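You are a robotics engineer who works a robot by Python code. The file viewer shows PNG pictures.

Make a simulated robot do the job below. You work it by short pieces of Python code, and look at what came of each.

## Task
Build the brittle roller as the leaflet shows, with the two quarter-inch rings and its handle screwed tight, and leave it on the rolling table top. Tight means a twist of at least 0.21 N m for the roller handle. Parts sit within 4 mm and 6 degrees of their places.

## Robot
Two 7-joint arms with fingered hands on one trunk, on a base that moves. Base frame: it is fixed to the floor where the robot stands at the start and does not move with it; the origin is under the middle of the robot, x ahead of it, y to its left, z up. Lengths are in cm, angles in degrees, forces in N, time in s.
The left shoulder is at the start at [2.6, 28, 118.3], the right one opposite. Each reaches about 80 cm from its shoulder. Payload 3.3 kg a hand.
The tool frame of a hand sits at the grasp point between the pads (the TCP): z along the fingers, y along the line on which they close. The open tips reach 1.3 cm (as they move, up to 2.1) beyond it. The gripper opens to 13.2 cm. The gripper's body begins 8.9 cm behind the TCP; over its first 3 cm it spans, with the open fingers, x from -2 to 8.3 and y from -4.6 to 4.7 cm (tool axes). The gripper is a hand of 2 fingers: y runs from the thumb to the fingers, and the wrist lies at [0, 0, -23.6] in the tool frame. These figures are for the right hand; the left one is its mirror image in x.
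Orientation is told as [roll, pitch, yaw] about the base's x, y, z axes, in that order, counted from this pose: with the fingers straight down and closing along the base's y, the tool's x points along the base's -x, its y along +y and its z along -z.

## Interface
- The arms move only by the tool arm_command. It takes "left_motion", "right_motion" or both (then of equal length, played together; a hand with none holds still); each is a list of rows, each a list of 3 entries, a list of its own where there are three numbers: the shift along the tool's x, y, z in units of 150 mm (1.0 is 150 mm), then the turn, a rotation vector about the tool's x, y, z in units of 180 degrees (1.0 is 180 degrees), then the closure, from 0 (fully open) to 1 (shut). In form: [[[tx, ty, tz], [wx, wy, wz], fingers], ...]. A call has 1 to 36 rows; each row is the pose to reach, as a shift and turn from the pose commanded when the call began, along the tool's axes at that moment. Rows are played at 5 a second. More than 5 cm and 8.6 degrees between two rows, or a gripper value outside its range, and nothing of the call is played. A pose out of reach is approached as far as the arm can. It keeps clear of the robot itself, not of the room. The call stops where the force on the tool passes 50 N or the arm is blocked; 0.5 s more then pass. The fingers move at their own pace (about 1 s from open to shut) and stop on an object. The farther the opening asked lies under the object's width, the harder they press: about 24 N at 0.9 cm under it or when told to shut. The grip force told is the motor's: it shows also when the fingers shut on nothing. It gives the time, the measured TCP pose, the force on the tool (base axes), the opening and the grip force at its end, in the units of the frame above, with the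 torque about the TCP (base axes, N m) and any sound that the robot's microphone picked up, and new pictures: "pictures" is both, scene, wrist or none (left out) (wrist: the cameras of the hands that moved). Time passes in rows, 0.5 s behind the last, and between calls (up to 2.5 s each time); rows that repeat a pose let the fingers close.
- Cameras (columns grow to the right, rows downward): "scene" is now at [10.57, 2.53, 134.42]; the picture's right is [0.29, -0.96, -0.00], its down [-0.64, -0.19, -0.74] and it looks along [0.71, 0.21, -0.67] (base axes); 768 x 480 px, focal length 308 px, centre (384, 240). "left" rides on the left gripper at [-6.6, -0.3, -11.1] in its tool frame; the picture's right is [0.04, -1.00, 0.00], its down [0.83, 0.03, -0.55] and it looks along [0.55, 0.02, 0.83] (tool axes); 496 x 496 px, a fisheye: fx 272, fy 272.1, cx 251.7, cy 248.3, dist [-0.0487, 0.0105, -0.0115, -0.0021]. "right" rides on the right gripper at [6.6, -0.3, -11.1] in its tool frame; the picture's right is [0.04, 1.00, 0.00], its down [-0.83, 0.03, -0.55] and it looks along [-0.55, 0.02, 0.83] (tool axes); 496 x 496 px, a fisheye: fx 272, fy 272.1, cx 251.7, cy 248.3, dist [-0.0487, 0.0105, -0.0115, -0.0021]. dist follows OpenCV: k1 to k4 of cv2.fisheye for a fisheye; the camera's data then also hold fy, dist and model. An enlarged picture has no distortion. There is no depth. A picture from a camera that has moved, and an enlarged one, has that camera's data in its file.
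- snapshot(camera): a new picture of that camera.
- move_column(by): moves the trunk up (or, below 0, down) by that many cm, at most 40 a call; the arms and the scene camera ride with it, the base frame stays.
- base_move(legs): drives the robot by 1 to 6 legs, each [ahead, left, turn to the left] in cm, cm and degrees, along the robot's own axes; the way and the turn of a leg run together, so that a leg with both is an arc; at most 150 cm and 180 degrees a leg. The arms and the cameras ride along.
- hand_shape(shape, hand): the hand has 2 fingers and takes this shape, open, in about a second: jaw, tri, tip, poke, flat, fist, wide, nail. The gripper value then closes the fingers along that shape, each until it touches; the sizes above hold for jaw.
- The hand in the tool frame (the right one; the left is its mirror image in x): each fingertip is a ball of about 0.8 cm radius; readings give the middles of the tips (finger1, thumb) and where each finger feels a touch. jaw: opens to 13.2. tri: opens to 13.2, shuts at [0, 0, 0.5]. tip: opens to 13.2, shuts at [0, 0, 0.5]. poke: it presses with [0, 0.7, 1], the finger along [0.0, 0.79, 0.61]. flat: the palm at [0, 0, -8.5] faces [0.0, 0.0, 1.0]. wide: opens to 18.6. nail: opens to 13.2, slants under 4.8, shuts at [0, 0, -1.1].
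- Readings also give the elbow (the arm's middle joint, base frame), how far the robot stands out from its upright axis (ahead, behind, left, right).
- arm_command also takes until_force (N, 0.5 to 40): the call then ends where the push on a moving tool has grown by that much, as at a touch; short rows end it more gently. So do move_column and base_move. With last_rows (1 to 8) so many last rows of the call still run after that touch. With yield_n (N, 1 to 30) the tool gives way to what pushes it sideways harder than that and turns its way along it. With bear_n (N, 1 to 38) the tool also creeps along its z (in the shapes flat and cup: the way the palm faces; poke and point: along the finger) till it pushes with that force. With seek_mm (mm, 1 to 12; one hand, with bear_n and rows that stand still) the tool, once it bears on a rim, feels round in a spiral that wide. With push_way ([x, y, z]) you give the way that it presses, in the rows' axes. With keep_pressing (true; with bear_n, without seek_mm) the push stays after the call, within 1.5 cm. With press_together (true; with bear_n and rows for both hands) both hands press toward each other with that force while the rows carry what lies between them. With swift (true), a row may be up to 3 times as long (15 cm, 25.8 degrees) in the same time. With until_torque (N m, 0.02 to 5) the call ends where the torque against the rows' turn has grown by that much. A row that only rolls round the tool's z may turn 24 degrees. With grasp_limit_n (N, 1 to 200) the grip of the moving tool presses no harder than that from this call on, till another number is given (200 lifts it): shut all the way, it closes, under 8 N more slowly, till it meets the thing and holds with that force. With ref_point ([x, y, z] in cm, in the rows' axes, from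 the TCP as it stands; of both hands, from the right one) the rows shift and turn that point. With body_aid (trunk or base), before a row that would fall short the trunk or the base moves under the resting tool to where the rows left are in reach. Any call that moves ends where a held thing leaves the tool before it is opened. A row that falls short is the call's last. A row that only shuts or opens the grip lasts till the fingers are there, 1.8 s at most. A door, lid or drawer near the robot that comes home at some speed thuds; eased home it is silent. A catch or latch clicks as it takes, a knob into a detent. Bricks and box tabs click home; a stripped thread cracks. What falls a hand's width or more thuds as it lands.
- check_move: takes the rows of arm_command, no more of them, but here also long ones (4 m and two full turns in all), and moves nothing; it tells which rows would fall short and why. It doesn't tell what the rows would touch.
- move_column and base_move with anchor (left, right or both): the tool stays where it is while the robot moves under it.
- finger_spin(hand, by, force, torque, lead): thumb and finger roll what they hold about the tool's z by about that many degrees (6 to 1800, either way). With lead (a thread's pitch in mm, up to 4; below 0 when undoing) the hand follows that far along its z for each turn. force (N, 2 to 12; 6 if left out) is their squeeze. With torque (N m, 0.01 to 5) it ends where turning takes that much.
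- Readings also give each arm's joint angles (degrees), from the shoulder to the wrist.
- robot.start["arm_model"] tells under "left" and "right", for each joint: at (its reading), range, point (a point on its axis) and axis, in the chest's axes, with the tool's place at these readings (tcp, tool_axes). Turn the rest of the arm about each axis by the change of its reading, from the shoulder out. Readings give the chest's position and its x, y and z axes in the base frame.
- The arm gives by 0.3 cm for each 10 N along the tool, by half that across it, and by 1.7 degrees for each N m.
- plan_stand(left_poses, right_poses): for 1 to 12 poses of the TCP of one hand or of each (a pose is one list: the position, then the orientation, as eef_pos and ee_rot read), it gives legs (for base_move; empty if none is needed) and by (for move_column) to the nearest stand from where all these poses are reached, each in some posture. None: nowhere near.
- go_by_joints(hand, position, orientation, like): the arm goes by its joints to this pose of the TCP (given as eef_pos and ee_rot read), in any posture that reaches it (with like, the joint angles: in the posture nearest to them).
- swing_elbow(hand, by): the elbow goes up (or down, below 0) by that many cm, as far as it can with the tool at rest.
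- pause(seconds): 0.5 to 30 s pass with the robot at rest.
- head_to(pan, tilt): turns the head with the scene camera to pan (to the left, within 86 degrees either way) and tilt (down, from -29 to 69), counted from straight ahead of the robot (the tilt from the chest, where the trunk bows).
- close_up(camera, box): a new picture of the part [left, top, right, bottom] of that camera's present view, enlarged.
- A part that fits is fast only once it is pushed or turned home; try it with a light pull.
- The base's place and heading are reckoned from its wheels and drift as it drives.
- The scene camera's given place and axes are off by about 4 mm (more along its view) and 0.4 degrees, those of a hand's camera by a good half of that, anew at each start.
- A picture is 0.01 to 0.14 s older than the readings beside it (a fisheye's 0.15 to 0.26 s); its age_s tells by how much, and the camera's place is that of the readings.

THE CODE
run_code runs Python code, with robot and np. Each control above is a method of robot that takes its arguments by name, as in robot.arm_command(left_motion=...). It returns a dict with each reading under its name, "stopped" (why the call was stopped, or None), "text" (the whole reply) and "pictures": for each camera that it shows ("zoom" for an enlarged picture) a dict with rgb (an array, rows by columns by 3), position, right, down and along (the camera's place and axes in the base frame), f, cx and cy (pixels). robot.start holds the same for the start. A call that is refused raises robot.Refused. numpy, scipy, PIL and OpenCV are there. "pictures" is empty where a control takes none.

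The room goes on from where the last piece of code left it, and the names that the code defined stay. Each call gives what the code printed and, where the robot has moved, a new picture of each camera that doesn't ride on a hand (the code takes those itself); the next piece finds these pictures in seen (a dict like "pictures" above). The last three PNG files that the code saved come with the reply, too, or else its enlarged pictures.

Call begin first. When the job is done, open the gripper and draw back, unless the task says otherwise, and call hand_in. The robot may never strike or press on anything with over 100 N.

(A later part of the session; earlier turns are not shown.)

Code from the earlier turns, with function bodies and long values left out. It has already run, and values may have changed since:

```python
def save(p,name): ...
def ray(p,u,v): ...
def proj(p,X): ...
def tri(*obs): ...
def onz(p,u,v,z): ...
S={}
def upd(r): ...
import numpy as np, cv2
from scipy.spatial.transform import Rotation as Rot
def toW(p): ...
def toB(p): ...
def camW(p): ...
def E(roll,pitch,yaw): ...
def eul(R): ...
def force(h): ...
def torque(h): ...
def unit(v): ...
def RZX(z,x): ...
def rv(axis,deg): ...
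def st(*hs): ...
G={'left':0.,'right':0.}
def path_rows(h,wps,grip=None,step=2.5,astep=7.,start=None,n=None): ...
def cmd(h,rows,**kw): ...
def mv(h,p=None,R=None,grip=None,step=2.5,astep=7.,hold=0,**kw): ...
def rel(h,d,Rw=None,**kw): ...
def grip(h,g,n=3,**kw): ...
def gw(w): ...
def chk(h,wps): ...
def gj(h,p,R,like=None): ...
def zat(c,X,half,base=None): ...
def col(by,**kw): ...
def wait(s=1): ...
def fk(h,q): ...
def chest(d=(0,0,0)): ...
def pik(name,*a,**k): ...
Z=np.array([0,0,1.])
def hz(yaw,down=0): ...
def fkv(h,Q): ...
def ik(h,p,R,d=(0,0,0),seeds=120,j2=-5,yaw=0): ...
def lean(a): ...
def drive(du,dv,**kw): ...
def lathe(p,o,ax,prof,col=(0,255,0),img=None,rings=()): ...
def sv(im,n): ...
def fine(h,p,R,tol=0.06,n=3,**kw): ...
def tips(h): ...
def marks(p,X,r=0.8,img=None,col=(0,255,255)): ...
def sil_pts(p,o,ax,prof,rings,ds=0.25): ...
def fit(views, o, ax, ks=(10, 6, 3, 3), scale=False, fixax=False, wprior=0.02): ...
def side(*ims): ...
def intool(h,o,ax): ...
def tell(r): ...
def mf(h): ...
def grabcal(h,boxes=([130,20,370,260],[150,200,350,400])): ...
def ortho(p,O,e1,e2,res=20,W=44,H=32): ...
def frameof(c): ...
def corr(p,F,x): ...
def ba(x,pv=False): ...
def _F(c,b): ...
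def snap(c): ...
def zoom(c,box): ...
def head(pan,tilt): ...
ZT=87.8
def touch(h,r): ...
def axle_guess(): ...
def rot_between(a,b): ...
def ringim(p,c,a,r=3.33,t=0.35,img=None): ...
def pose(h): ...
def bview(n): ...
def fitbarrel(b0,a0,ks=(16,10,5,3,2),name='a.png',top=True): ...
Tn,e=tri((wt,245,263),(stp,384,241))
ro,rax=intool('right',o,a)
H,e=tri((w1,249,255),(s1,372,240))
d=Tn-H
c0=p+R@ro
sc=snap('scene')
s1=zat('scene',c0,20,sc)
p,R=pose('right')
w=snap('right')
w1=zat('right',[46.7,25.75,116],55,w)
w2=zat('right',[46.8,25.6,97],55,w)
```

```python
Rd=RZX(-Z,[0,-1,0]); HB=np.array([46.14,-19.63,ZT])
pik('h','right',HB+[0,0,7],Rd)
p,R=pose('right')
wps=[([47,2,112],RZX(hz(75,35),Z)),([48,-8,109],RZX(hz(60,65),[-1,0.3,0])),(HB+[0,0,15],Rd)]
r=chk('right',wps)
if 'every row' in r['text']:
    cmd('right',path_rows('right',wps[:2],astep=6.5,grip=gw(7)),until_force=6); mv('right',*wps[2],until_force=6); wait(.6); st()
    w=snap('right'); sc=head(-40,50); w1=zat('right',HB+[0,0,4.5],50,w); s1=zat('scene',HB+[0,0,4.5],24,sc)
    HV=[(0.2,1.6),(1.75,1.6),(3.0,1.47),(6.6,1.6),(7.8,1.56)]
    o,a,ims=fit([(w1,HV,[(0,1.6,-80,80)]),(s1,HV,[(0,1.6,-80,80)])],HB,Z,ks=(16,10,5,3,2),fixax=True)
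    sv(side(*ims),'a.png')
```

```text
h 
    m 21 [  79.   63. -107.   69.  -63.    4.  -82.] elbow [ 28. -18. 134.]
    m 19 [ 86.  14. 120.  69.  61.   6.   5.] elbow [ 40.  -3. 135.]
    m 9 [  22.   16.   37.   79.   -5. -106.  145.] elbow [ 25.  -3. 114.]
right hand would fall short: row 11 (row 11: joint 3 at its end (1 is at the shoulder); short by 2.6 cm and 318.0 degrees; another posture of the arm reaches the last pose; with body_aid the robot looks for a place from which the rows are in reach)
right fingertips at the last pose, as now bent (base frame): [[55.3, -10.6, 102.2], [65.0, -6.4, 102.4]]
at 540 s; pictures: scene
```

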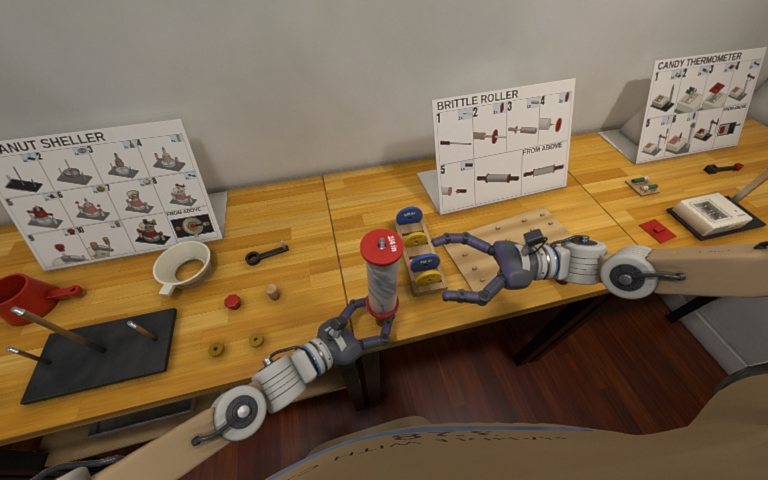

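```python
r=chk('right',wps[:2])
if 'every row' in r['text']:
    cmd('right',path_rows('right',wps[:2],astep=6.5,grip=gw(7)),until_force=6)
    r=chk('right',wps[2:])
if 'every row' in r['text']:
    mv('right',*wps[2],until_force=6); wait(.6); st()
    w=snap('right'); sc=head(-40,50); w1=zat('right',HB+[0,0,4.5],50,w); s1=zat('scene',HB+[0,0,4.5],24,sc)
    HV=[(0.2,1.6),(1.75,1.6),(3.0,1.47),(6.6,1.6),(7.8,1.56)]
    o,a,ims=fit([(w1,HV,[(0,1.6,-80,80)]),(s1,HV,[(0,1.6,-80,80)])],HB,Z,ks=(16,10,5,3,2),fixax=True)
    sv(side(*ims),'a.png')
```

```text
every row is in reach
right fingertips at the last pose, as now bent (base frame): [[56.5, 7.8, 110.6], [57.7, -1.9, 106.4]]
every row is in reach
right fingertips at the last pose, as now bent (base frame): [[56.2, -10.3, 102.4], [64.1, -6.8, 102.4]]
left p [46.66 25.72 93.4 ] x [-0.11, 0.217, -0.97] z [0.449, -0.86, -0.244] F [-0.32  1.01  0.3 ] T [ 0.02  0.   -0.01] w 2.85 gf 24.6 q [20.7, 13.3, -74.0, 73.5, 3.7, 6.5, 115.4]
right p [ 46.33 -19.76 102.81] x [0.002, -1.0, -0.0] z [0.002, 0.0, -1.0] F [-0.04 -0.09  0.3 ] T [0.   0.03 0.  ] w 6.89 gf 0.1 q [103.9, 66.8, -123.2, 79.8, -70.6, 8.7, -76.8]
fit o [ 45.9  -19.3   88.08] ax [0.0, 0.0, 1.0] scale 1.000 med res 0.53
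at 558 s; pictures: scene, a.png
```

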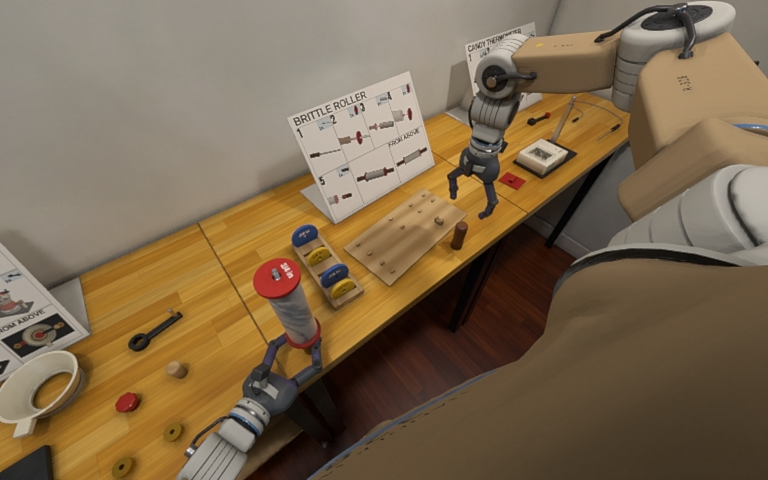

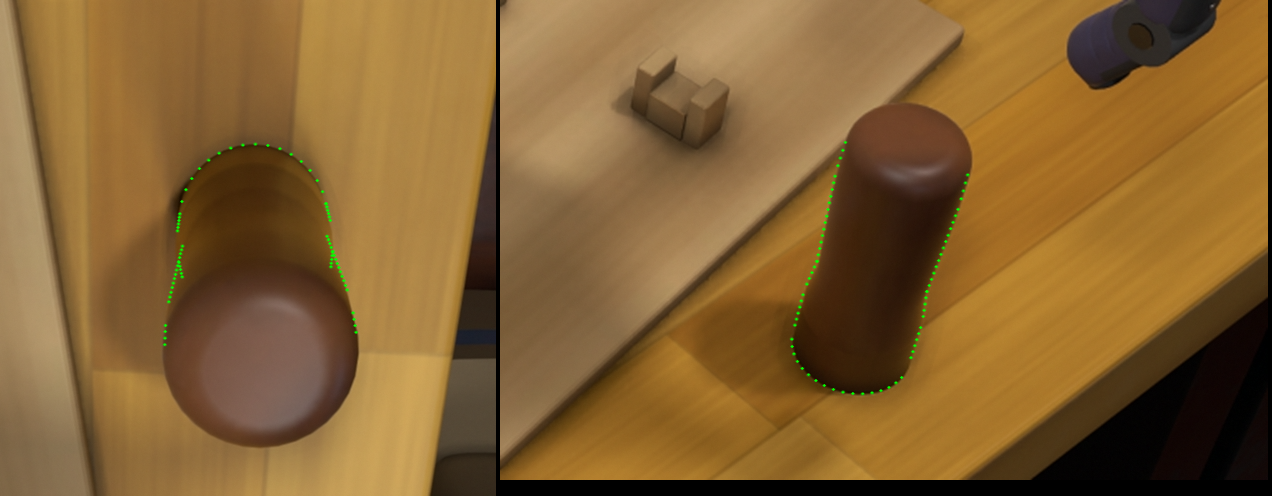

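```python
HB=o.copy(); gh=np.array([HB[0],HB[1],94.75])
mv('right',gh+[0,0,3.5],Rd,grip=gw(5),step=1,until_force=3)
mv('right',gh,Rd,step=0.5,until_force=2.5); fine('right',gh,Rd,tol=0.08); wait(.5); st('right'); print(gh,S['right_fingertips'])
w=snap('right'); w1=zat('right',HB+[0,0,5.5],75,w); s1=zat('scene',HB+[0,0,5],24)
o,a,ims=fit([(w1,HV,[(0,1.6,-80,80)]),(s1,HV,[(0,1.6,-80,80)])],HB,Z,ks=(8,5,3,2),fixax=True); print(intool('right',o,a))
sv(side(marks(w1,tips('right'),img=ims[0]),marks(s1,tips('right'),img=ims[1])),'a.png')
```

```text
right p [ 45.86 -19.29  94.74] x [0.002, -1.0, -0.001] z [0.001, 0.002, -1.0] F [-0.07  0.58  0.2 ] T [-0.   -0.03  0.02] w 5.01 gf 0.1 q [88.9, 63.2, -123.3, 75.0, -56.2, 7.7, -75.4]
[ 45.9  -19.3   94.75] [[0.06, 3.25, 0.49], [0.05, -3.32, 0.56]]
fit o [ 45.91 -19.3   88.07] ax [0.0, 0.0, 1.0] scale 1.000 med res 0.51
(array([ 0.02, -0.04,  6.67]), array([-0., -0., -1.]))
at 563 s; pictures: scene, a.png
```

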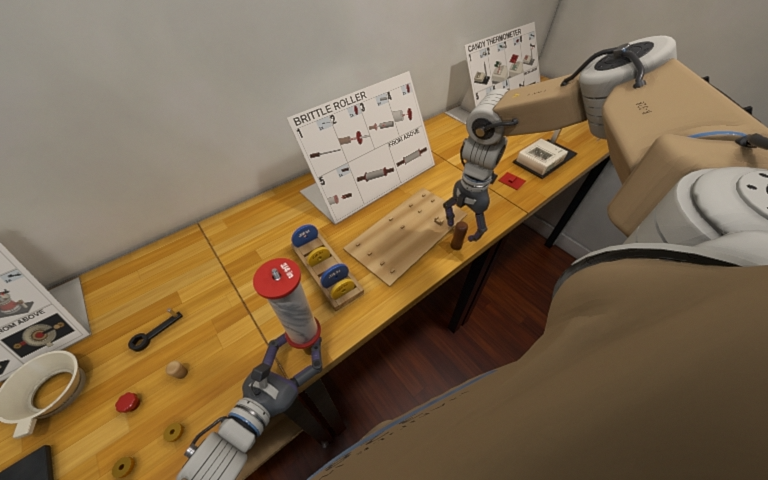

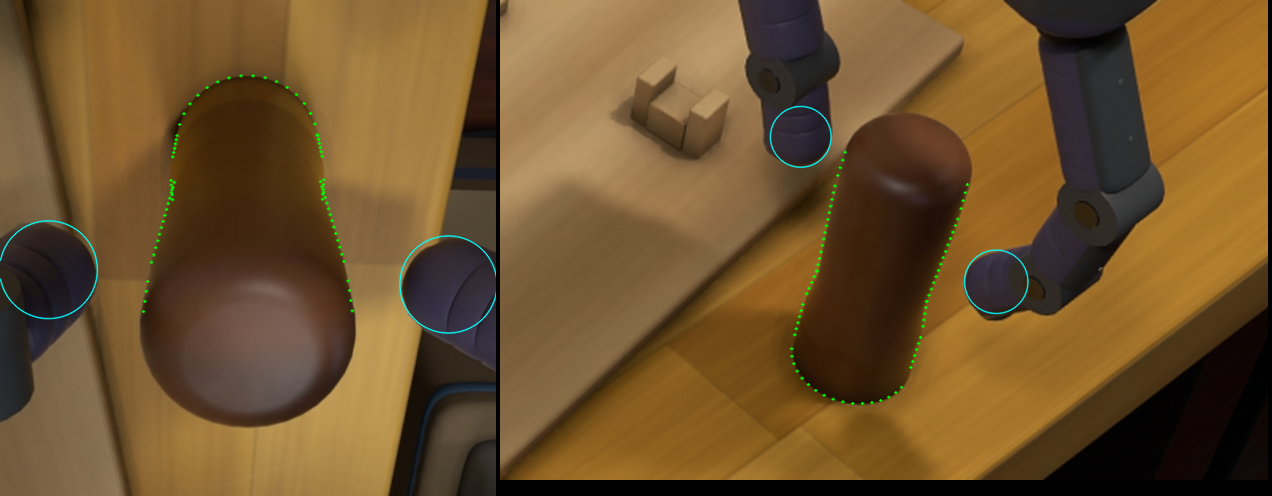

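```python
r=cmd('right',[[[0,0,0],[0,0,0],gw(w)] for w in (4.4,3.9,3.5,3.1,2.6,2.0,1.6,1.6)],grasp_limit_n=200); st('right'); print(touch('right',r),S['right_fingertips'],mf('right'))
rel('right',[0,0,8],step=0.8); r=wait(.6); st('right'); print(touch('right',r),mf('right'))
wps=[([46,-8,120],Rd),([46.5,10,129],Rd),([46.7,25.75,128],Rd)]
r=chk('right',wps)
for pp,_ in wps: pik('','right',pp,Rd)
```

```text
right p [ 45.87 -19.28  94.73] x [0.002, -1.0, -0.002] z [0.001, 0.002, -1.0] F [ 0.5  -0.11 -0.3 ] T [0.02 0.01 0.  ] w 3.08 gf 23.8 q [88.8, 63.2, -123.3, 75.0, -56.2, 7.7, -75.4]
[[-0.02, 1.55, 0.42], [0.09, -1.62, 0.29]] [[-0.02, 1.99, 0.44], [-0.03, -2.16, 0.22]] [ 0.09  0.22 -0.01]
right p [ 45.94 -19.28 102.78] x [0.0, -1.0, 0.004] z [-0.002, -0.004, -1.0] F [-0.14  0.17  0.1 ] T [ 0.02 -0.01  0.05] w 3.08 gf 24.4 q [106.9, 66.8, -127.4, 82.8, -69.1, 8.8, -74.3]
[[0.02, 1.48, 0.43], [-0.01, -1.67, 0.29]] [ 0.11 -0.08 -0.56]
every row is in reach
right fingertips at the last pose, as now bent (base frame): [[40.3, 32.5, 127.6], [44.1, 34.2, 127.7]]
 
    m 9 [-28. 138.  19. 107. -59.  34. -43.] elbow [ 26. -12. 156.]
    m 2 [148.   1. 145. 110.  22.  40. -16.] elbow [ 30.   4. 161.]
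    m 1 [ 139.   54. -133.  103.  -83.   25.  -49.] elbow [ 27. -16. 151.]
 
    m 13 [ 151.   22. -134.  106.  -62.   49.  -16.] elbow [ 28.  -3. 161.]
 
    m 7 [ 135.    3. -108.   87.  -77.   45.   -7.] elbow [ 34.   8. 158.]
at 568 s; pictures: scene
```

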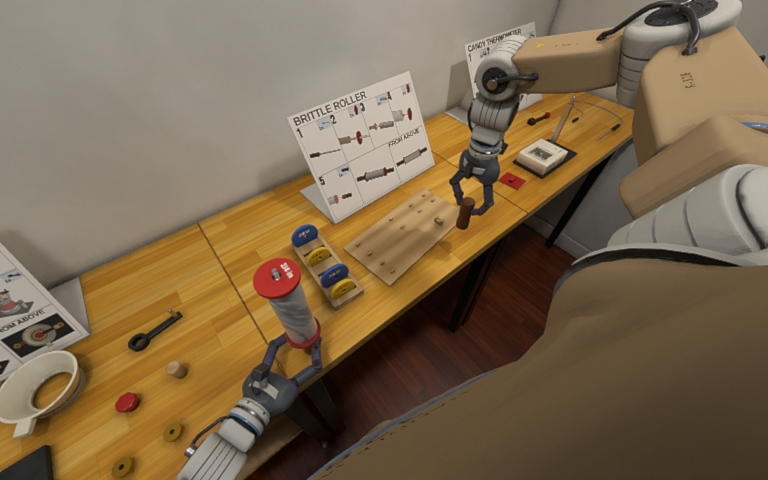

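```python
head(-15,45)
wps=[([46,-5,112],Rd),([46.5,10,125],Rd),([46.7,18,128.3],Rd),([46.7,25.75,128.3],Rd)]
r=chk('right',wps)
if 'every row' in r['text']:
    cmd('right',path_rows('right',wps[:3],step=1.8),until_force=6); st('right')
    if not S['stopped']: mv('right',*wps[3],step=1,until_force=4); r=wait(.8); st(); print(touch('right',r))
    p,R=pose('right'); h0=p+6.7*R[:,2]
    w=snap('right'); sc=snap('scene'); w1=zat('right',h0+[0,0,2],95,w); s1=zat('scene',h0+[0,0,1.5],48,sc)
    o,a,ims=fit([(w1,HV,[(0,1.6,-80,80)]),(s1,HV,[(0,1.6,-80,80)])],h0,Z,ks=(12,8,5,3,2)); print(intool('right',o,a))
    sv(side(*ims),'a.png')
    wt=zat('right',Tn,42,w); stp=zat('scene',Tn,20,sc); sv(side(marks(wt,Tn,0.31),marks(stp,Tn,0.31)),'b.png')
```

```text
every row is in reach
right fingertips at the last pose, as now bent (base frame): [[40.3, 32.5, 127.9], [44.1, 34.2, 128.0]]
right p [ 46.69  18.18 128.51] x [0.001, -1.0, 0.001] z [0.004, -0.001, -1.0] F [ 0.56 -0.47 -0.3 ] T [ 0.01 -0.02  0.  ] w 2.99 gf 24.4 q [141.6, 15.7, -116.5, 101.2, -70.2, 45.7, -7.8]
left p [46.79 25.74 93.25] x [-0.11, 0.216, -0.97] z [0.45, -0.86, -0.243] F [ 0.23 -0.21  0.3 ] T [-0.01  0.02 -0.04] w 2.86 gf 24.2 q [20.6, 13.2, -74.0, 73.5, 3.7, 6.3, 115.3]
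right p [ 46.7   25.76 128.16] x [0.001, -1.0, -0.002] z [-0.003, 0.002, -1.0] F [ 0.1   0.72 -1.5 ] T [-0.    0.02  0.  ] w 2.99 gf 24.4 q [139.3, 3.3, -113.8, 91.7, -68.0, 48.4, -2.2]
[[0.0, 1.49, 0.41], [0.02, -1.66, 0.37]]
fit o [ 46.73  25.7  121.46] ax [0.0143, -0.0041, 0.9999] scale 1.000 med res 0.49
(array([ 0.07, -0.05,  6.7 ]), array([ 0.  , -0.01, -1.  ]))
at 594 s; pictures: scene, a.png, b.png
```

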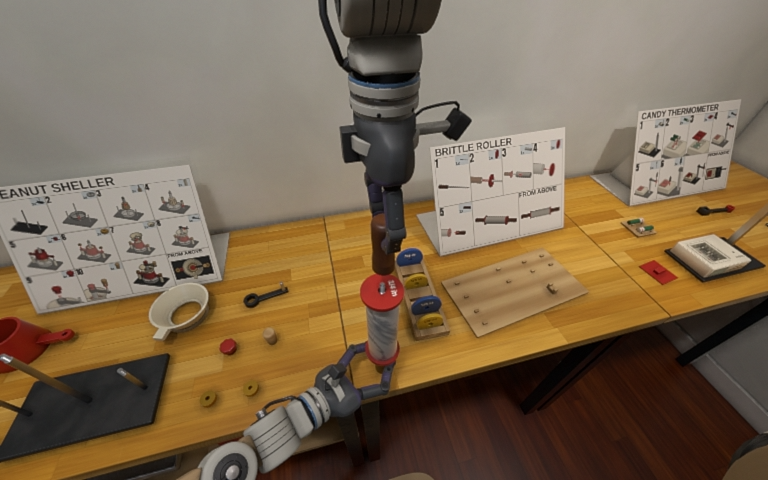

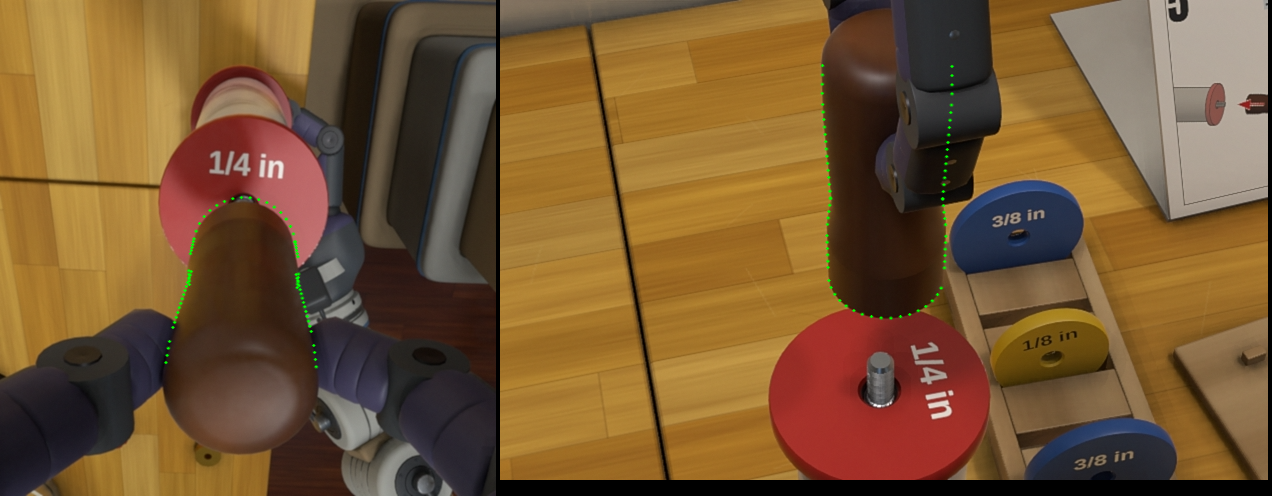

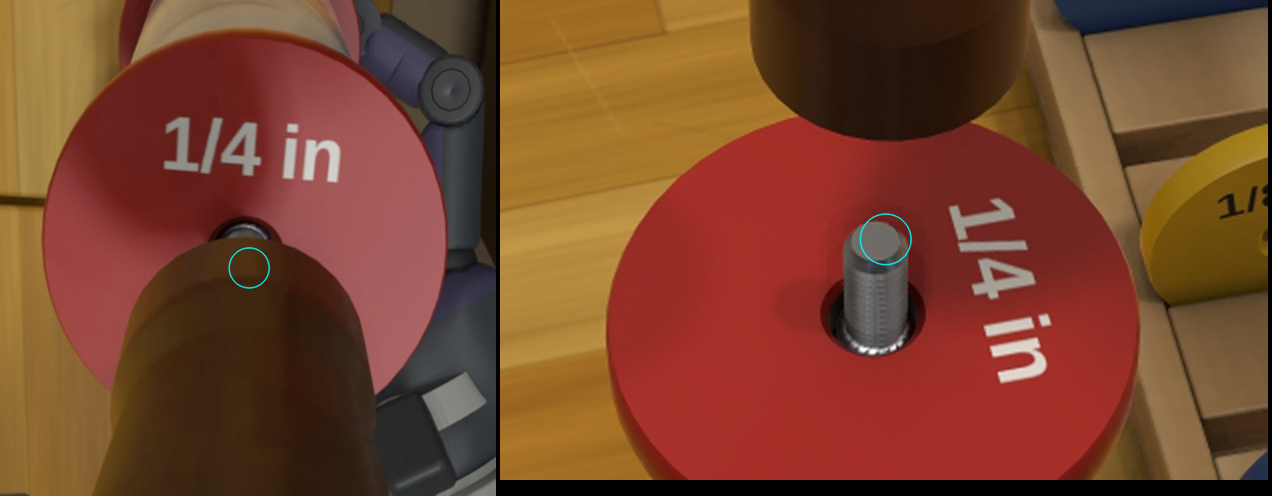

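```python
T1=onz(stp,376,242,117.6); T2,e=tri((stp,376,242),(wt,246,270)); print(T1,T2,e)
Rc,ra_,ims=fit([(wt,[],[(0,3.3,-95,95)]),(stp,[],[(0,3.27,100,260),(0,0.665,-100,100)])],[46.7,25.85,116.2],Z,ks=(12,8,4,3),fixax=True)
Tn=np.array([T2[0],T1[1],117.6])
ho,ha=intool('right',o,a)
d=Tn+[0,0,0.5]-o; print(d)
rel('right',d,step=0.4,until_force=2,hold=1); wait(.6); st('right')
p,R=pose('right'); h0=p+R@ho; print(h0)
w=snap('right'); sc=snap('scene'); wt=zat('right',h0,50,w); stp=zat('scene',h0,20,sc)
HV2=[(0.15,1.6),(1.7,1.6)]
o,a,ims=fit([(wt,HV2,[(0,1.6,-80,80)]),(stp,HV2,[(0,1.6,-80,80)])],h0,R@ha,ks=(12,8,5,3,2),fixax=True)
Rc,ra_,ims2=fit([(wt,[],[(0,3.3,-95,95)]),(stp,[],[(0,3.27,75,140),(0,3.27,220,285),(0,0.665,-100,100)])],Rc,Z,ks=(8,4,3),fixax=True)
sv(side(np.maximum(ims[0],ims2[0]),np.maximum(ims[1],ims2[1])),'a.png')
```

```text
[ 46.67  25.88 117.6 ] [ 46.74  25.85 117.49] [0.02 0.02]
fit o [ 46.73  25.9  116.11] ax [0.0, 0.0, 1.0] scale 1.000 med res 0.63
[ 0.01  0.18 -3.36]
right p [ 46.71  25.88 124.7 ] x [-0.0, -1.0, -0.001] z [-0.002, 0.001, -1.0] F [ 0.85 -0.05 -0.8 ] T [0.02 0.   0.01] w 2.98 gf 23.8 q [134.6, 3.9, -113.1, 95.2, -66.1, 42.5, 1.5]
[ 46.74  25.81 117.99]
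fit o [ 46.77  25.95 118.  ] ax [0.0142, -0.0024, 0.9999] scale 1.000 med res 0.48
fit o [ 46.7   25.9  116.14] ax [0.0, 0.0, 1.0] scale 1.000 med res 0.89
at 597 s; pictures: scene, a.png
```

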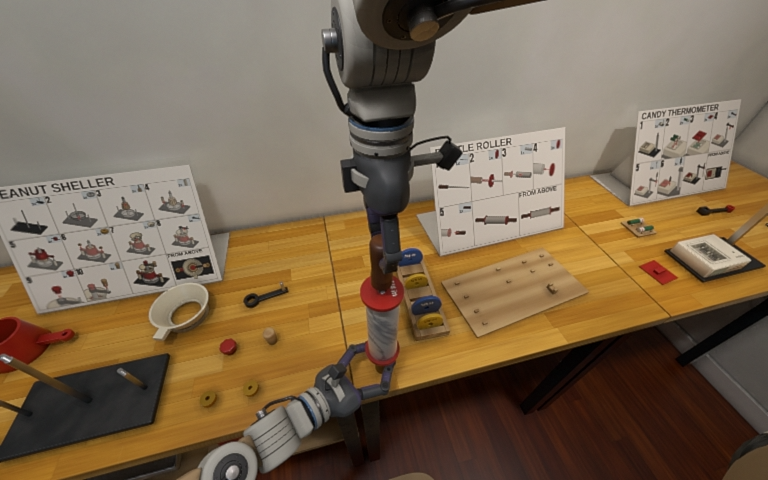

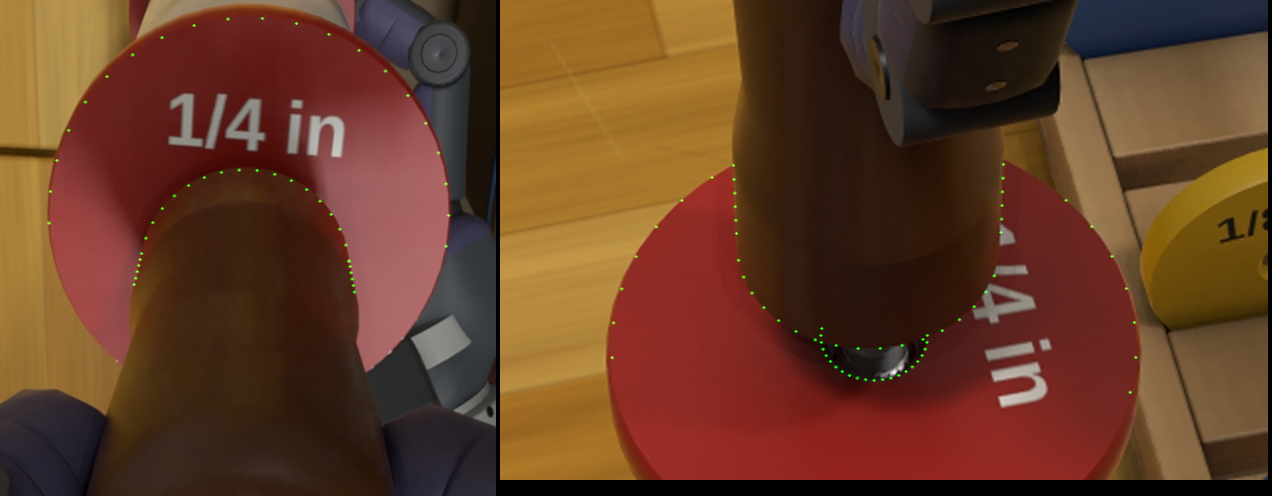

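```python
p,R=pose('right'); d=np.array([-0.06,-0.08,0]); z0=p[2]; zf0=118.0
cmd('right',path_rows('right',[(p+d,R),(p+d-Z*2.0,R)],step=0.07),until_force=3); wait(.8); st(); print(mf('right'),mf('left'))
def hview(name='a.png'):
    p,R=pose('right'); w=snap('right'); sc=snap('scene'); c=np.array([46.7,25.85,117.2])
    wt=zat('right',c,50,w); stp=zat('scene',c,20,sc); sv(side(wt['rgb'],stp['rgb']),name); return wt,stp
wt,stp=hview(); print('face z',zf0+pose('right')[0][2]-z0)
```

```text
STOPPED: stopped in row 27 (right hand): the force on the tool changed by as much as was asked; the commanded pose now 
left p [46.79 25.74 93.25] x [-0.11, 0.217, -0.97] z [0.45, -0.859, -0.243] F [ 0.33 -0.25  0.4 ] T [0.02 0.02 0.02] w 2.86 gf 24.0 q [20.6, 13.2, -74.0, 73.5, 3.7, 6.3, 115.3]
right p [ 46.61  25.91 123.25] x [0.001, -1.0, -0.002] z [-0.001, 0.002, -1.0] F [ 0.41 -0.07  0.  ] T [ 0.02 -0.03  0.  ] w 2.98 gf 23.8 q [132.7, 4.4, -113.0, 96.9, -65.4, 39.9, 2.8]
[0.25 0.03 0.77] [ 0.04 -0.77  0.08]
face z 116.55722339252654
at 604 s; pictures: scene, a.png
```

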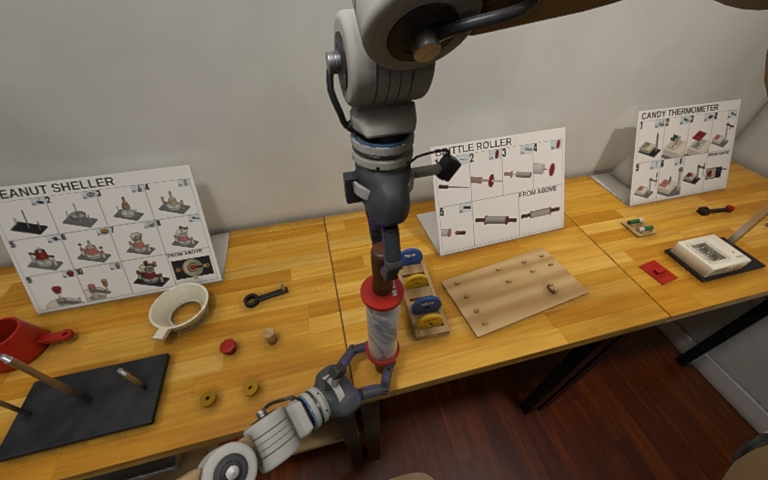

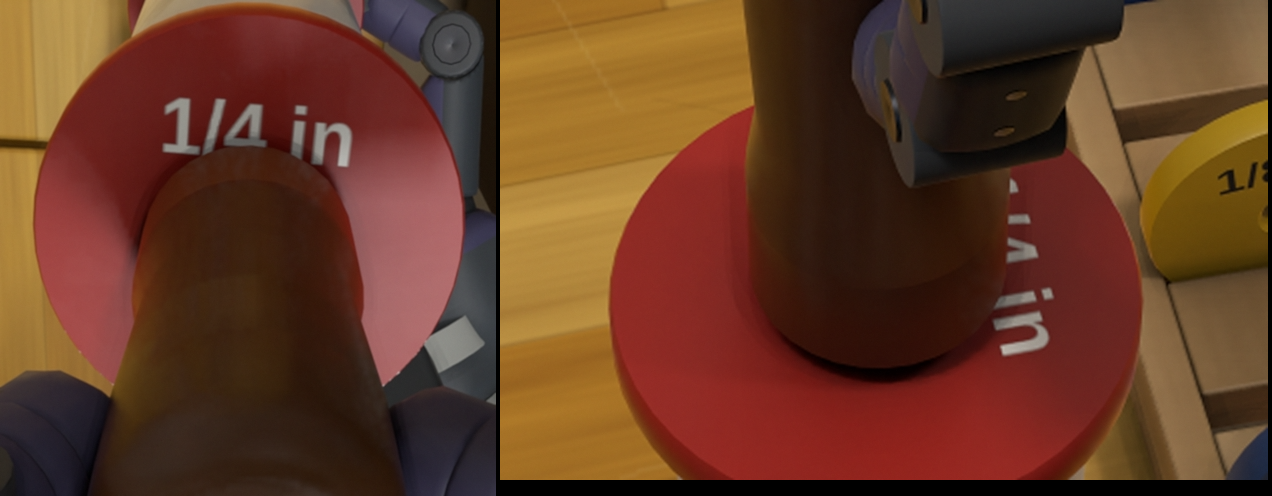

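```python
def turn(deg,per=6,lead=0.0,hold=0,**kw):
    n=int(np.ceil(abs(deg)/per)); assert n+hold<=36
    rows=[[[0,0,lead*deg*i/n/360/15],[0,0,deg*i/n/180],G['right']] for i in range(1,n+1)]; rows+=[rows[-1]]*hold
    q0=S['right_joint angles'][6]; R0_=pose('right')[1]
    r=cmd('right',rows,**kw); p,R=pose('right')
    a=np.degrees(Rot.from_matrix(R0_.T@R).as_rotvec()[2])
    print('turned %.1f'%a,'J7',S['right_joint angles'][6],'p',p,'F',force('right'),'Tr',torque('right'),'Tl',torque('left'),'Fl',force('left'),'gf',S['right_grasp_force'],S['left_grasp_force'])
    return r
r=turn(150,per=6,bear_n=4,until_torque=0.12); print(r['text'])
wt,stp=hview()
```

```text
turned 150.4 J7 146.3 p [ 46.7   25.94 123.24] F [ 0.5  -0.11  3.6 ] Tr [-0.01  0.02  0.02] Tl [ 0.   -0.04 -0.04] Fl [-0.88 -0.27 -0.4 ] gf 24.0 24.0
time_s: 609.0
left_eef_pos: [42.33, 33.23, 93.33]
left_ee_rot: [0.6, -75.9, -39.4]
left_contact_force: [-0.7, -0.6, -0.4]
left_ft_torque: [0.02, -0.04, -0.04]
left_grip_width: 2.85
left_grasp_force: 24.0
left_shape: jaw
left_fingertips: [[0.09, 1.92, 0.34], [-0.03, -2.1, 0.31]]
left_touch: [[-0.02, 1.55, 0.26], [0.1, -1.57, 0.29]]
left_joint angles: [20.7, 13.2, -74.0, 73.5, 3.7, 6.3, 115.3]
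left_elbow: [4.4, 61.11, 111.1]
right_eef_pos: [42.07, 33.29, 123.16]
right_ee_rot: [-0.2, 0.0, -36.5]
right_contact_force: [0.5, 0.1, 3.6]
right_ft_torque: [-0.02, 0.01, 0.02]
right_grip_width: 2.98
right_grasp_force: 24.0
right_shape: jaw
right_fingertips: [[-0.02, 1.99, 0.44], [-0.03, -2.13, 0.44]]
right_touch: [[0.04, 1.51, 0.39], [0.02, -1.64, 0.39]]
right_joint angles: [121.8, 6.0, -97.3, 92.4, -85.0, 31.4, 146.3]
right_elbow: [41.91, 12.19, 152.92]
right joints allow a turn about the tool's z of: [20.0, -340.0]
trunk travel left (down, up): [-66.1, 10.0]
robot x, y, heading: [5.53, 26.86, 24.3]
stands out: [41.6, 29.3, 39.1, 34.4]
chest position: [5.97, 27.13, 138.01]
chest axes: [[0.9131, 0.4076, -0.0046], [-0.4076, 0.9132, -0.0002], [0.0041, 0.002, 1.0]]
head pan, tilt: [-15.1, 44.9]
at 609 s; pictures: scene, a.png
```

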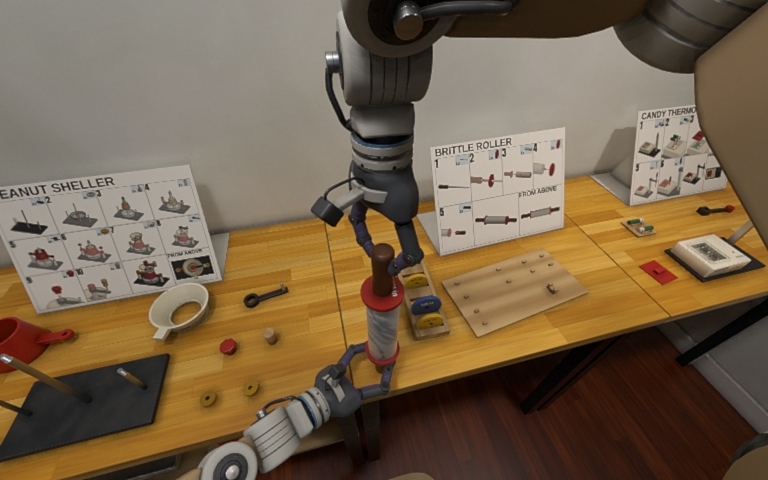

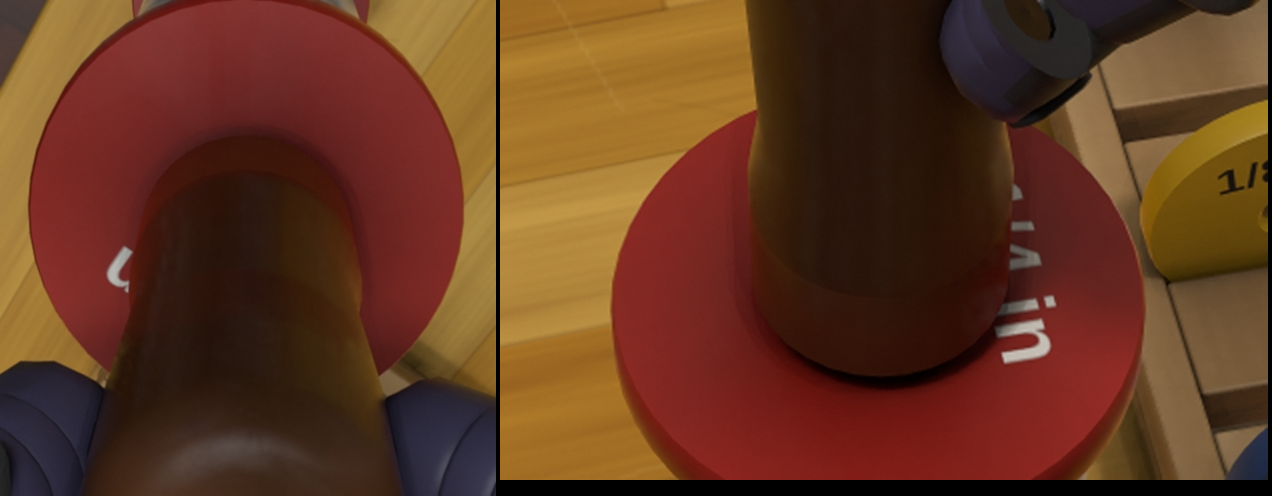

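```python
def gap():
    stp=zat('scene',[46.7,25.85,117.2],20); w=zat('right',[46.7,25.85,117.2],50)
    p,R=pose('right')
    o,a,ims=fit([(w,HV2,[(0,1.6,-80,80)]),(stp,HV2,[(0,1.6,-80,80)])],[p[0],p[1],116.4],Z,ks=(14,8,5,3,2),fixax=True)
    c,_,ims2=fit([(w,[],[(0,3.3,-95,95)]),(stp,[],[(0,3.27,75,125),(0,3.27,235,285),(0,3.25,-60,60)])],[p[0],p[1],116.14],Z,ks=(10,6,4,3),fixax=True)
    sv(side(np.maximum(ims[0],ims2[0]),np.maximum(ims[1],ims2[1])),'a.png'); print('gap',o-c)
    return o,c
def regrip(back):
    cmd('right',[[[0,0,0],[0,0,0],gw(w)] for w in (2.4,2.9,3.4,4.0,4.8)])
    r=turn(-back,per=12,until_force=4)
    return r
def close():
    r=cmd('right',[[[0,0,0],[0,0,0],gw(w)] for w in (4.2,3.7,3.3,2.9,2.4,1.9,1.6,1.6)]); print('closed',S['right_grip_width'],S['right_grasp_force'],touch('right',r),mf('right'))
o,c=gap()
regrip(300); st('right')
o,c=gap()
```

```text
fit o [ 46.63  25.85 116.6 ] ax [0.0, 0.0, 1.0] scale 1.000 med res 0.45
fit o [ 46.58  25.92 116.2 ] ax [0.0, 0.0, 1.0] scale 1.000 med res 0.56
gap [ 0.05 -0.07  0.4 ]
turned 59.9 J7 -137.7 p [ 46.7   25.83 123.07] F [0.26 0.1  0.6 ] Tr [-0.02 -0.01  0.  ] Tl [ 0.01 -0.03 -0.01] Fl [0.89 1.03 0.6 ] gf 0.0 24.4
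right p [ 46.7   25.83 123.07] x [0.501, 0.866, -0.005] z [-0.004, -0.003, -1.0] F [0.26 0.1  0.6 ] T [-0.02 -0.01  0.  ] w 4.72 gf 0.0 q [143.2, -0.7, -129.6, 100.1, -41.3, 46.0, -137.7]
fit o [ 46.64  25.95 116.63] ax [0.0, 0.0, 1.0] scale 1.000 med res 0.31
fit o [ 46.63  26.   116.15] ax [0.0, 0.0, 1.0] scale 1.000 med res 0.24
gap [ 0.01 -0.05  0.48]
at 617 s; pictures: scene, a.png
```

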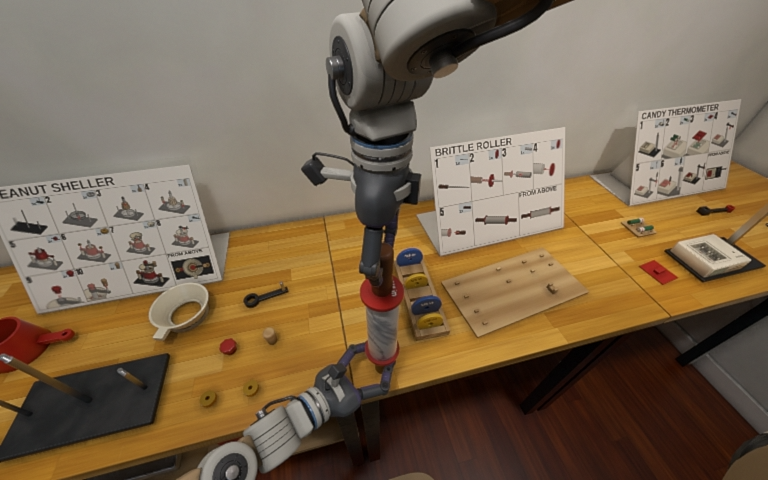

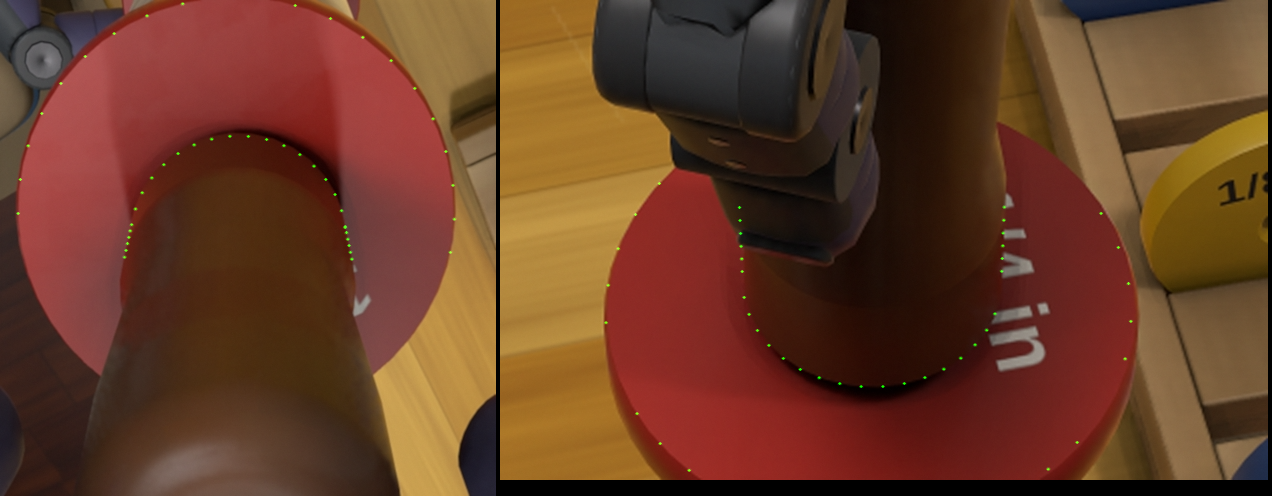

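```python
rel('right',[-0.05,0.1,0.05],hold=1); close()
r=turn(285,per=9,bear_n=4,until_torque=0.12)
o,c=gap()
```

```text
closed 2.91 24.1 [[0.05, 1.44, 0.43], [0.0, -1.61, 0.46]] [ 0.26 -0.23  0.14]
turned -74.9 J7 131.8 p [ 46.65  25.95 122.89] F [ 1.17 -0.08  3.7 ] Tr [0.   0.03 0.03] Tl [ 0.01 -0.01 -0.01] Fl [-1.    0.22 -0.3 ] gf 23.9 24.0
fit o [ 46.58  25.9  116.42] ax [0.0, 0.0, 1.0] scale 1.000 med res 0.33
fit o [ 46.51  25.98 116.16] ax [0.0, 0.0, 1.0] scale 1.000 med res 0.38
gap [ 0.07 -0.08  0.26]
at 627 s; pictures: scene, a.png
```

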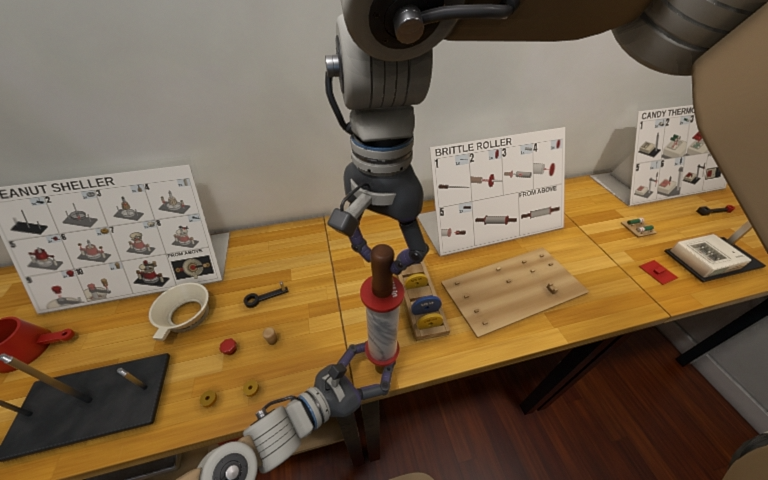

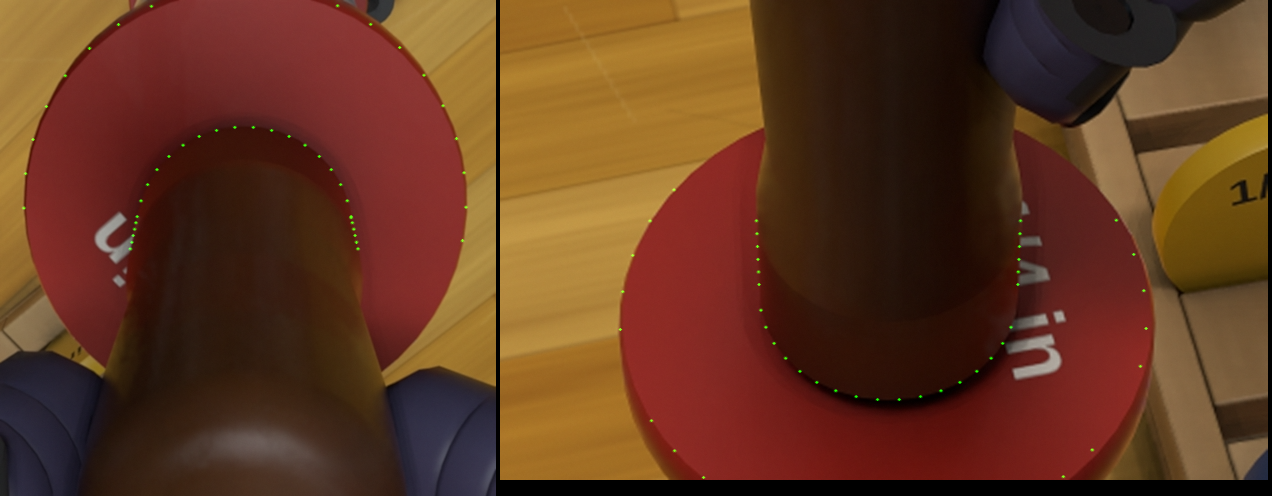

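```python
regrip(285); close()
r=turn(145,per=5,bear_n=3,until_torque=0.12)
if not S['stopped']: r=turn(140,per=5,bear_n=3,until_torque=0.12)
o,c=gap()
```

```text
turned 74.8 J7 -137.4 p [ 46.69  25.96 122.9 ] F [ 0.47  0.56 -0.2 ] Tr [0.   0.   0.01] Tl [-0.04 -0.06  0.01] Fl [-0.63  0.06  0.6 ] gf 0.0 24.0
closed 2.92 24.2 [[-0.04, 1.46, 0.37], [0.01, -1.66, 0.41]] [ 0.09 -0.09  0.02]
turned 145.0 J7 -4.1 p [ 46.63  25.74 122.73] F [-0.23  0.21  1.2 ] Tr [ 0.   -0.02  0.03] Tl [ 0.02 -0.02 -0.02] Fl [-0.47 -1.32  0.4 ] gf 11.3 23.9
turned 140.2 J7 132.2 p [ 46.64  25.87 122.61] F [0.99 0.76 1.2 ] Tr [ 0.   -0.02  0.02] Tl [ 0.02 -0.04 -0.01] Fl [-0.55  0.24 -0.1 ] gf 10.7 24.2
fit o [ 46.44  26.03 116.36] ax [0.0, 0.0, 1.0] scale 1.000 med res 0.31
fit o [ 46.35  26.12 116.2 ] ax [0.0, 0.0, 1.0] scale 1.000 med res 0.23
gap [ 0.09 -0.09  0.16]
at 648 s; pictures: scene, a.png
```

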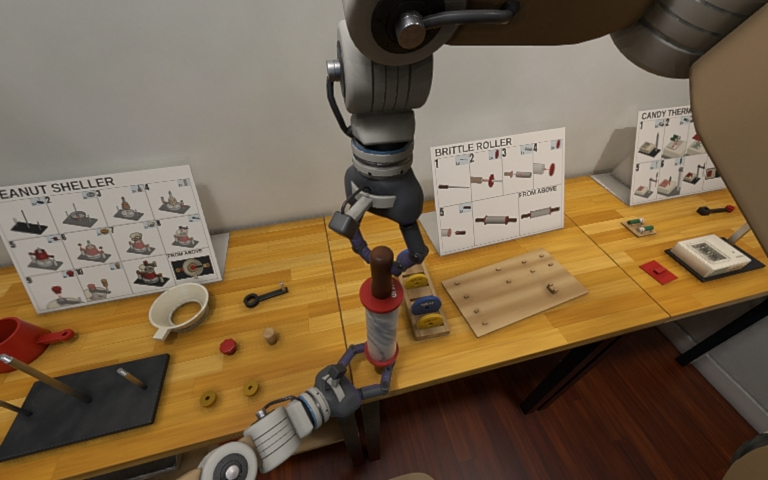

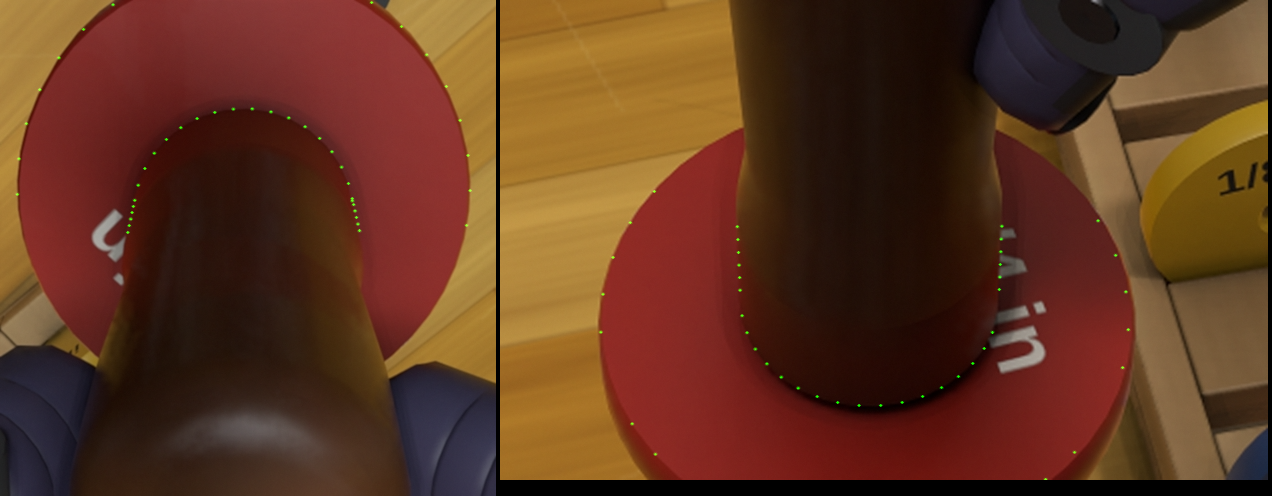

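```python
r=wait(.5); print(touch('right',r),S['right_fingertips'],touch('left',r),S['left_fingertips'])
regrip(285); wait(.6); st()
def hfit():
    p,R=pose('right'); c=np.array([p[0],p[1],119.5]); w=snap('right'); w1=zat('right',c+[0,0,1],90,w); s1=zat('scene',c,48)
    o,a,ims=fit([(w1,HV,[(0,1.6,-80,80)]),(s1,HV,[(0,1.6,-80,80)])],[p[0]-.1,p[1]+.1,116.35],Z,ks=(12,8,5,3,2)); sv(side(marks(w1,tips('right'),img=ims[0]),ims[1]),'b.png')
    print('grip point',o+6*a,'tcp',p); return o,a
o,a=hfit()
```

```text
[[0.15, 1.49, 0.38], [0.07, -1.63, 0.41]] [[0.02, 1.99, 0.38], [-0.04, -2.32, 0.46]] [[-0.01, 1.38, 0.16], [-0.02, -1.43, 0.2]] [[-0.08, 1.81, 0.4], [0.05, -2.03, 0.28]]
turned 74.9 J7 -137.6 p [ 46.5   25.74 122.69] F [ 0.43 -0.52 -0.5 ] Tr [ 0.01 -0.03  0.03] Tl [-0.01  0.01 -0.01] Fl [-1.8   0.14  0.7 ] gf 0.0 23.4
left p [46.79 25.74 93.25] x [-0.11, 0.216, -0.97] z [0.45, -0.86, -0.243] F [ 0.01 -0.22 -0.5 ] T [-0.01  0.   -0.02] w 2.87 gf 24.1 q [20.6, 13.2, -74.0, 73.5, 3.7, 6.3, 115.3]
right p [ 46.52  25.87 122.5 ] x [0.503, 0.864, -0.006] z [-0.007, -0.004, -1.0] F [0.07 0.41 0.1 ] T [-0.   -0.01 -0.03] w 4.75 gf 0.0 q [142.4, -0.4, -128.9, 100.7, -42.0, 45.0, -137.3]
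fit o [ 46.57  26.17 116.39] ax [0.004, 0.0059, 1.0] scale 1.000 med res 0.43
grip point [ 46.59  26.2  122.39] tcp [ 46.52  25.87 122.5 ]
at 657 s; pictures: scene, b.png
```

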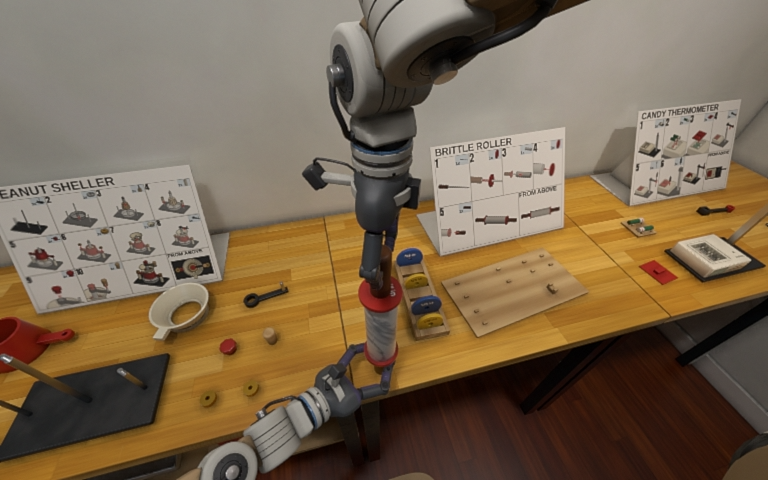

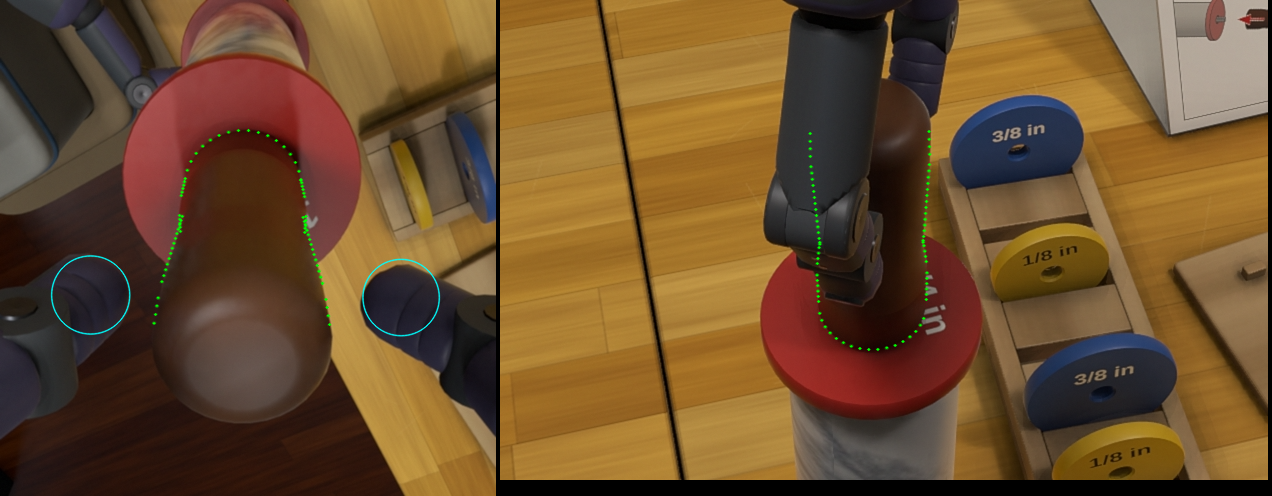

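```python
p,R=pose('right'); g6=o+6*a
Rz=RZX(-Z,R[:,0])
mv('right',[g6[0],g6[1],122.85],Rz,hold=2); st('right'); close()
rel('right',[0.15,-0.4,0],step=0.05,until_force=3); r=wait(.8); st(); print(mf('right'),mf('left'),touch('right',r),touch('left',r))
r=turn(140,per=4,lead=0.15,until_torque=0.12); print(touch('right',r),touch('left',r))
o,c=gap()
```

```text
right p [ 46.66  26.15 122.98] x [0.503, 0.864, 0.002] z [0.003, 0.001, -1.0] F [0.24 0.55 0.2 ] T [ 0.02 -0.01  0.02] w 4.75 gf 0.0 q [142.8, -0.5, -128.5, 100.5, -42.0, 45.0, -137.0]
STOPPED: stopped in row 7 (right hand): the held thing left the tool; the commanded pose is now the measured one
closed 1.1 11.5 None [-0.09 -0.06  0.07]
left p [46.8  25.71 93.7 ] x [-0.114, 0.168, -0.979] z [0.446, -0.872, -0.202] F [-3.2  -0.56  0.1 ] T [-1.58  0.15 -0.11] w 1.69 gf 0.1 q [20.2, 12.7, -73.4, 71.5, 3.9, 10.4, 116.3]
right p [ 46.89  25.9  122.95] x [0.503, 0.864, 0.004] z [0.004, 0.002, -1.0] F [-0.24  0.44  0.  ] T [-0.03  0.    0.01] w 1.67 gf 0.2 q [142.7, -0.1, -129.0, 100.6, -42.0, 44.9, -137.7]
[ 0.02 -0.05  0.26] [-3.01 -0.35 -0.56] None [[-0.29, 3.22, -7.36], [0.4, -1.71, -0.4]]
turned 140.2 J7 -8.3 p [ 46.68  25.6  122.87] F [-0.51  0.33  0.3 ] Tr [-0.01 -0.01  0.01] Tl [-1.59  0.18 -0.06] Fl [-2.7  -0.67  2.  ] gf 0.0 0.1
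None [[-0.31, 3.13, -7.4], [0.43, -1.8, -0.56]]
fit o [ 46.57  25.63 116.84] ax [0.0, 0.0, 1.0] scale 1.000 med res 0.07
fit o [ 46.79  25.66 116.15] ax [0.0, 0.0, 1.0] scale 1.000 med res 0.18
gap [-0.21 -0.03  0.69]
at 671 s; pictures: scene, a.png
```

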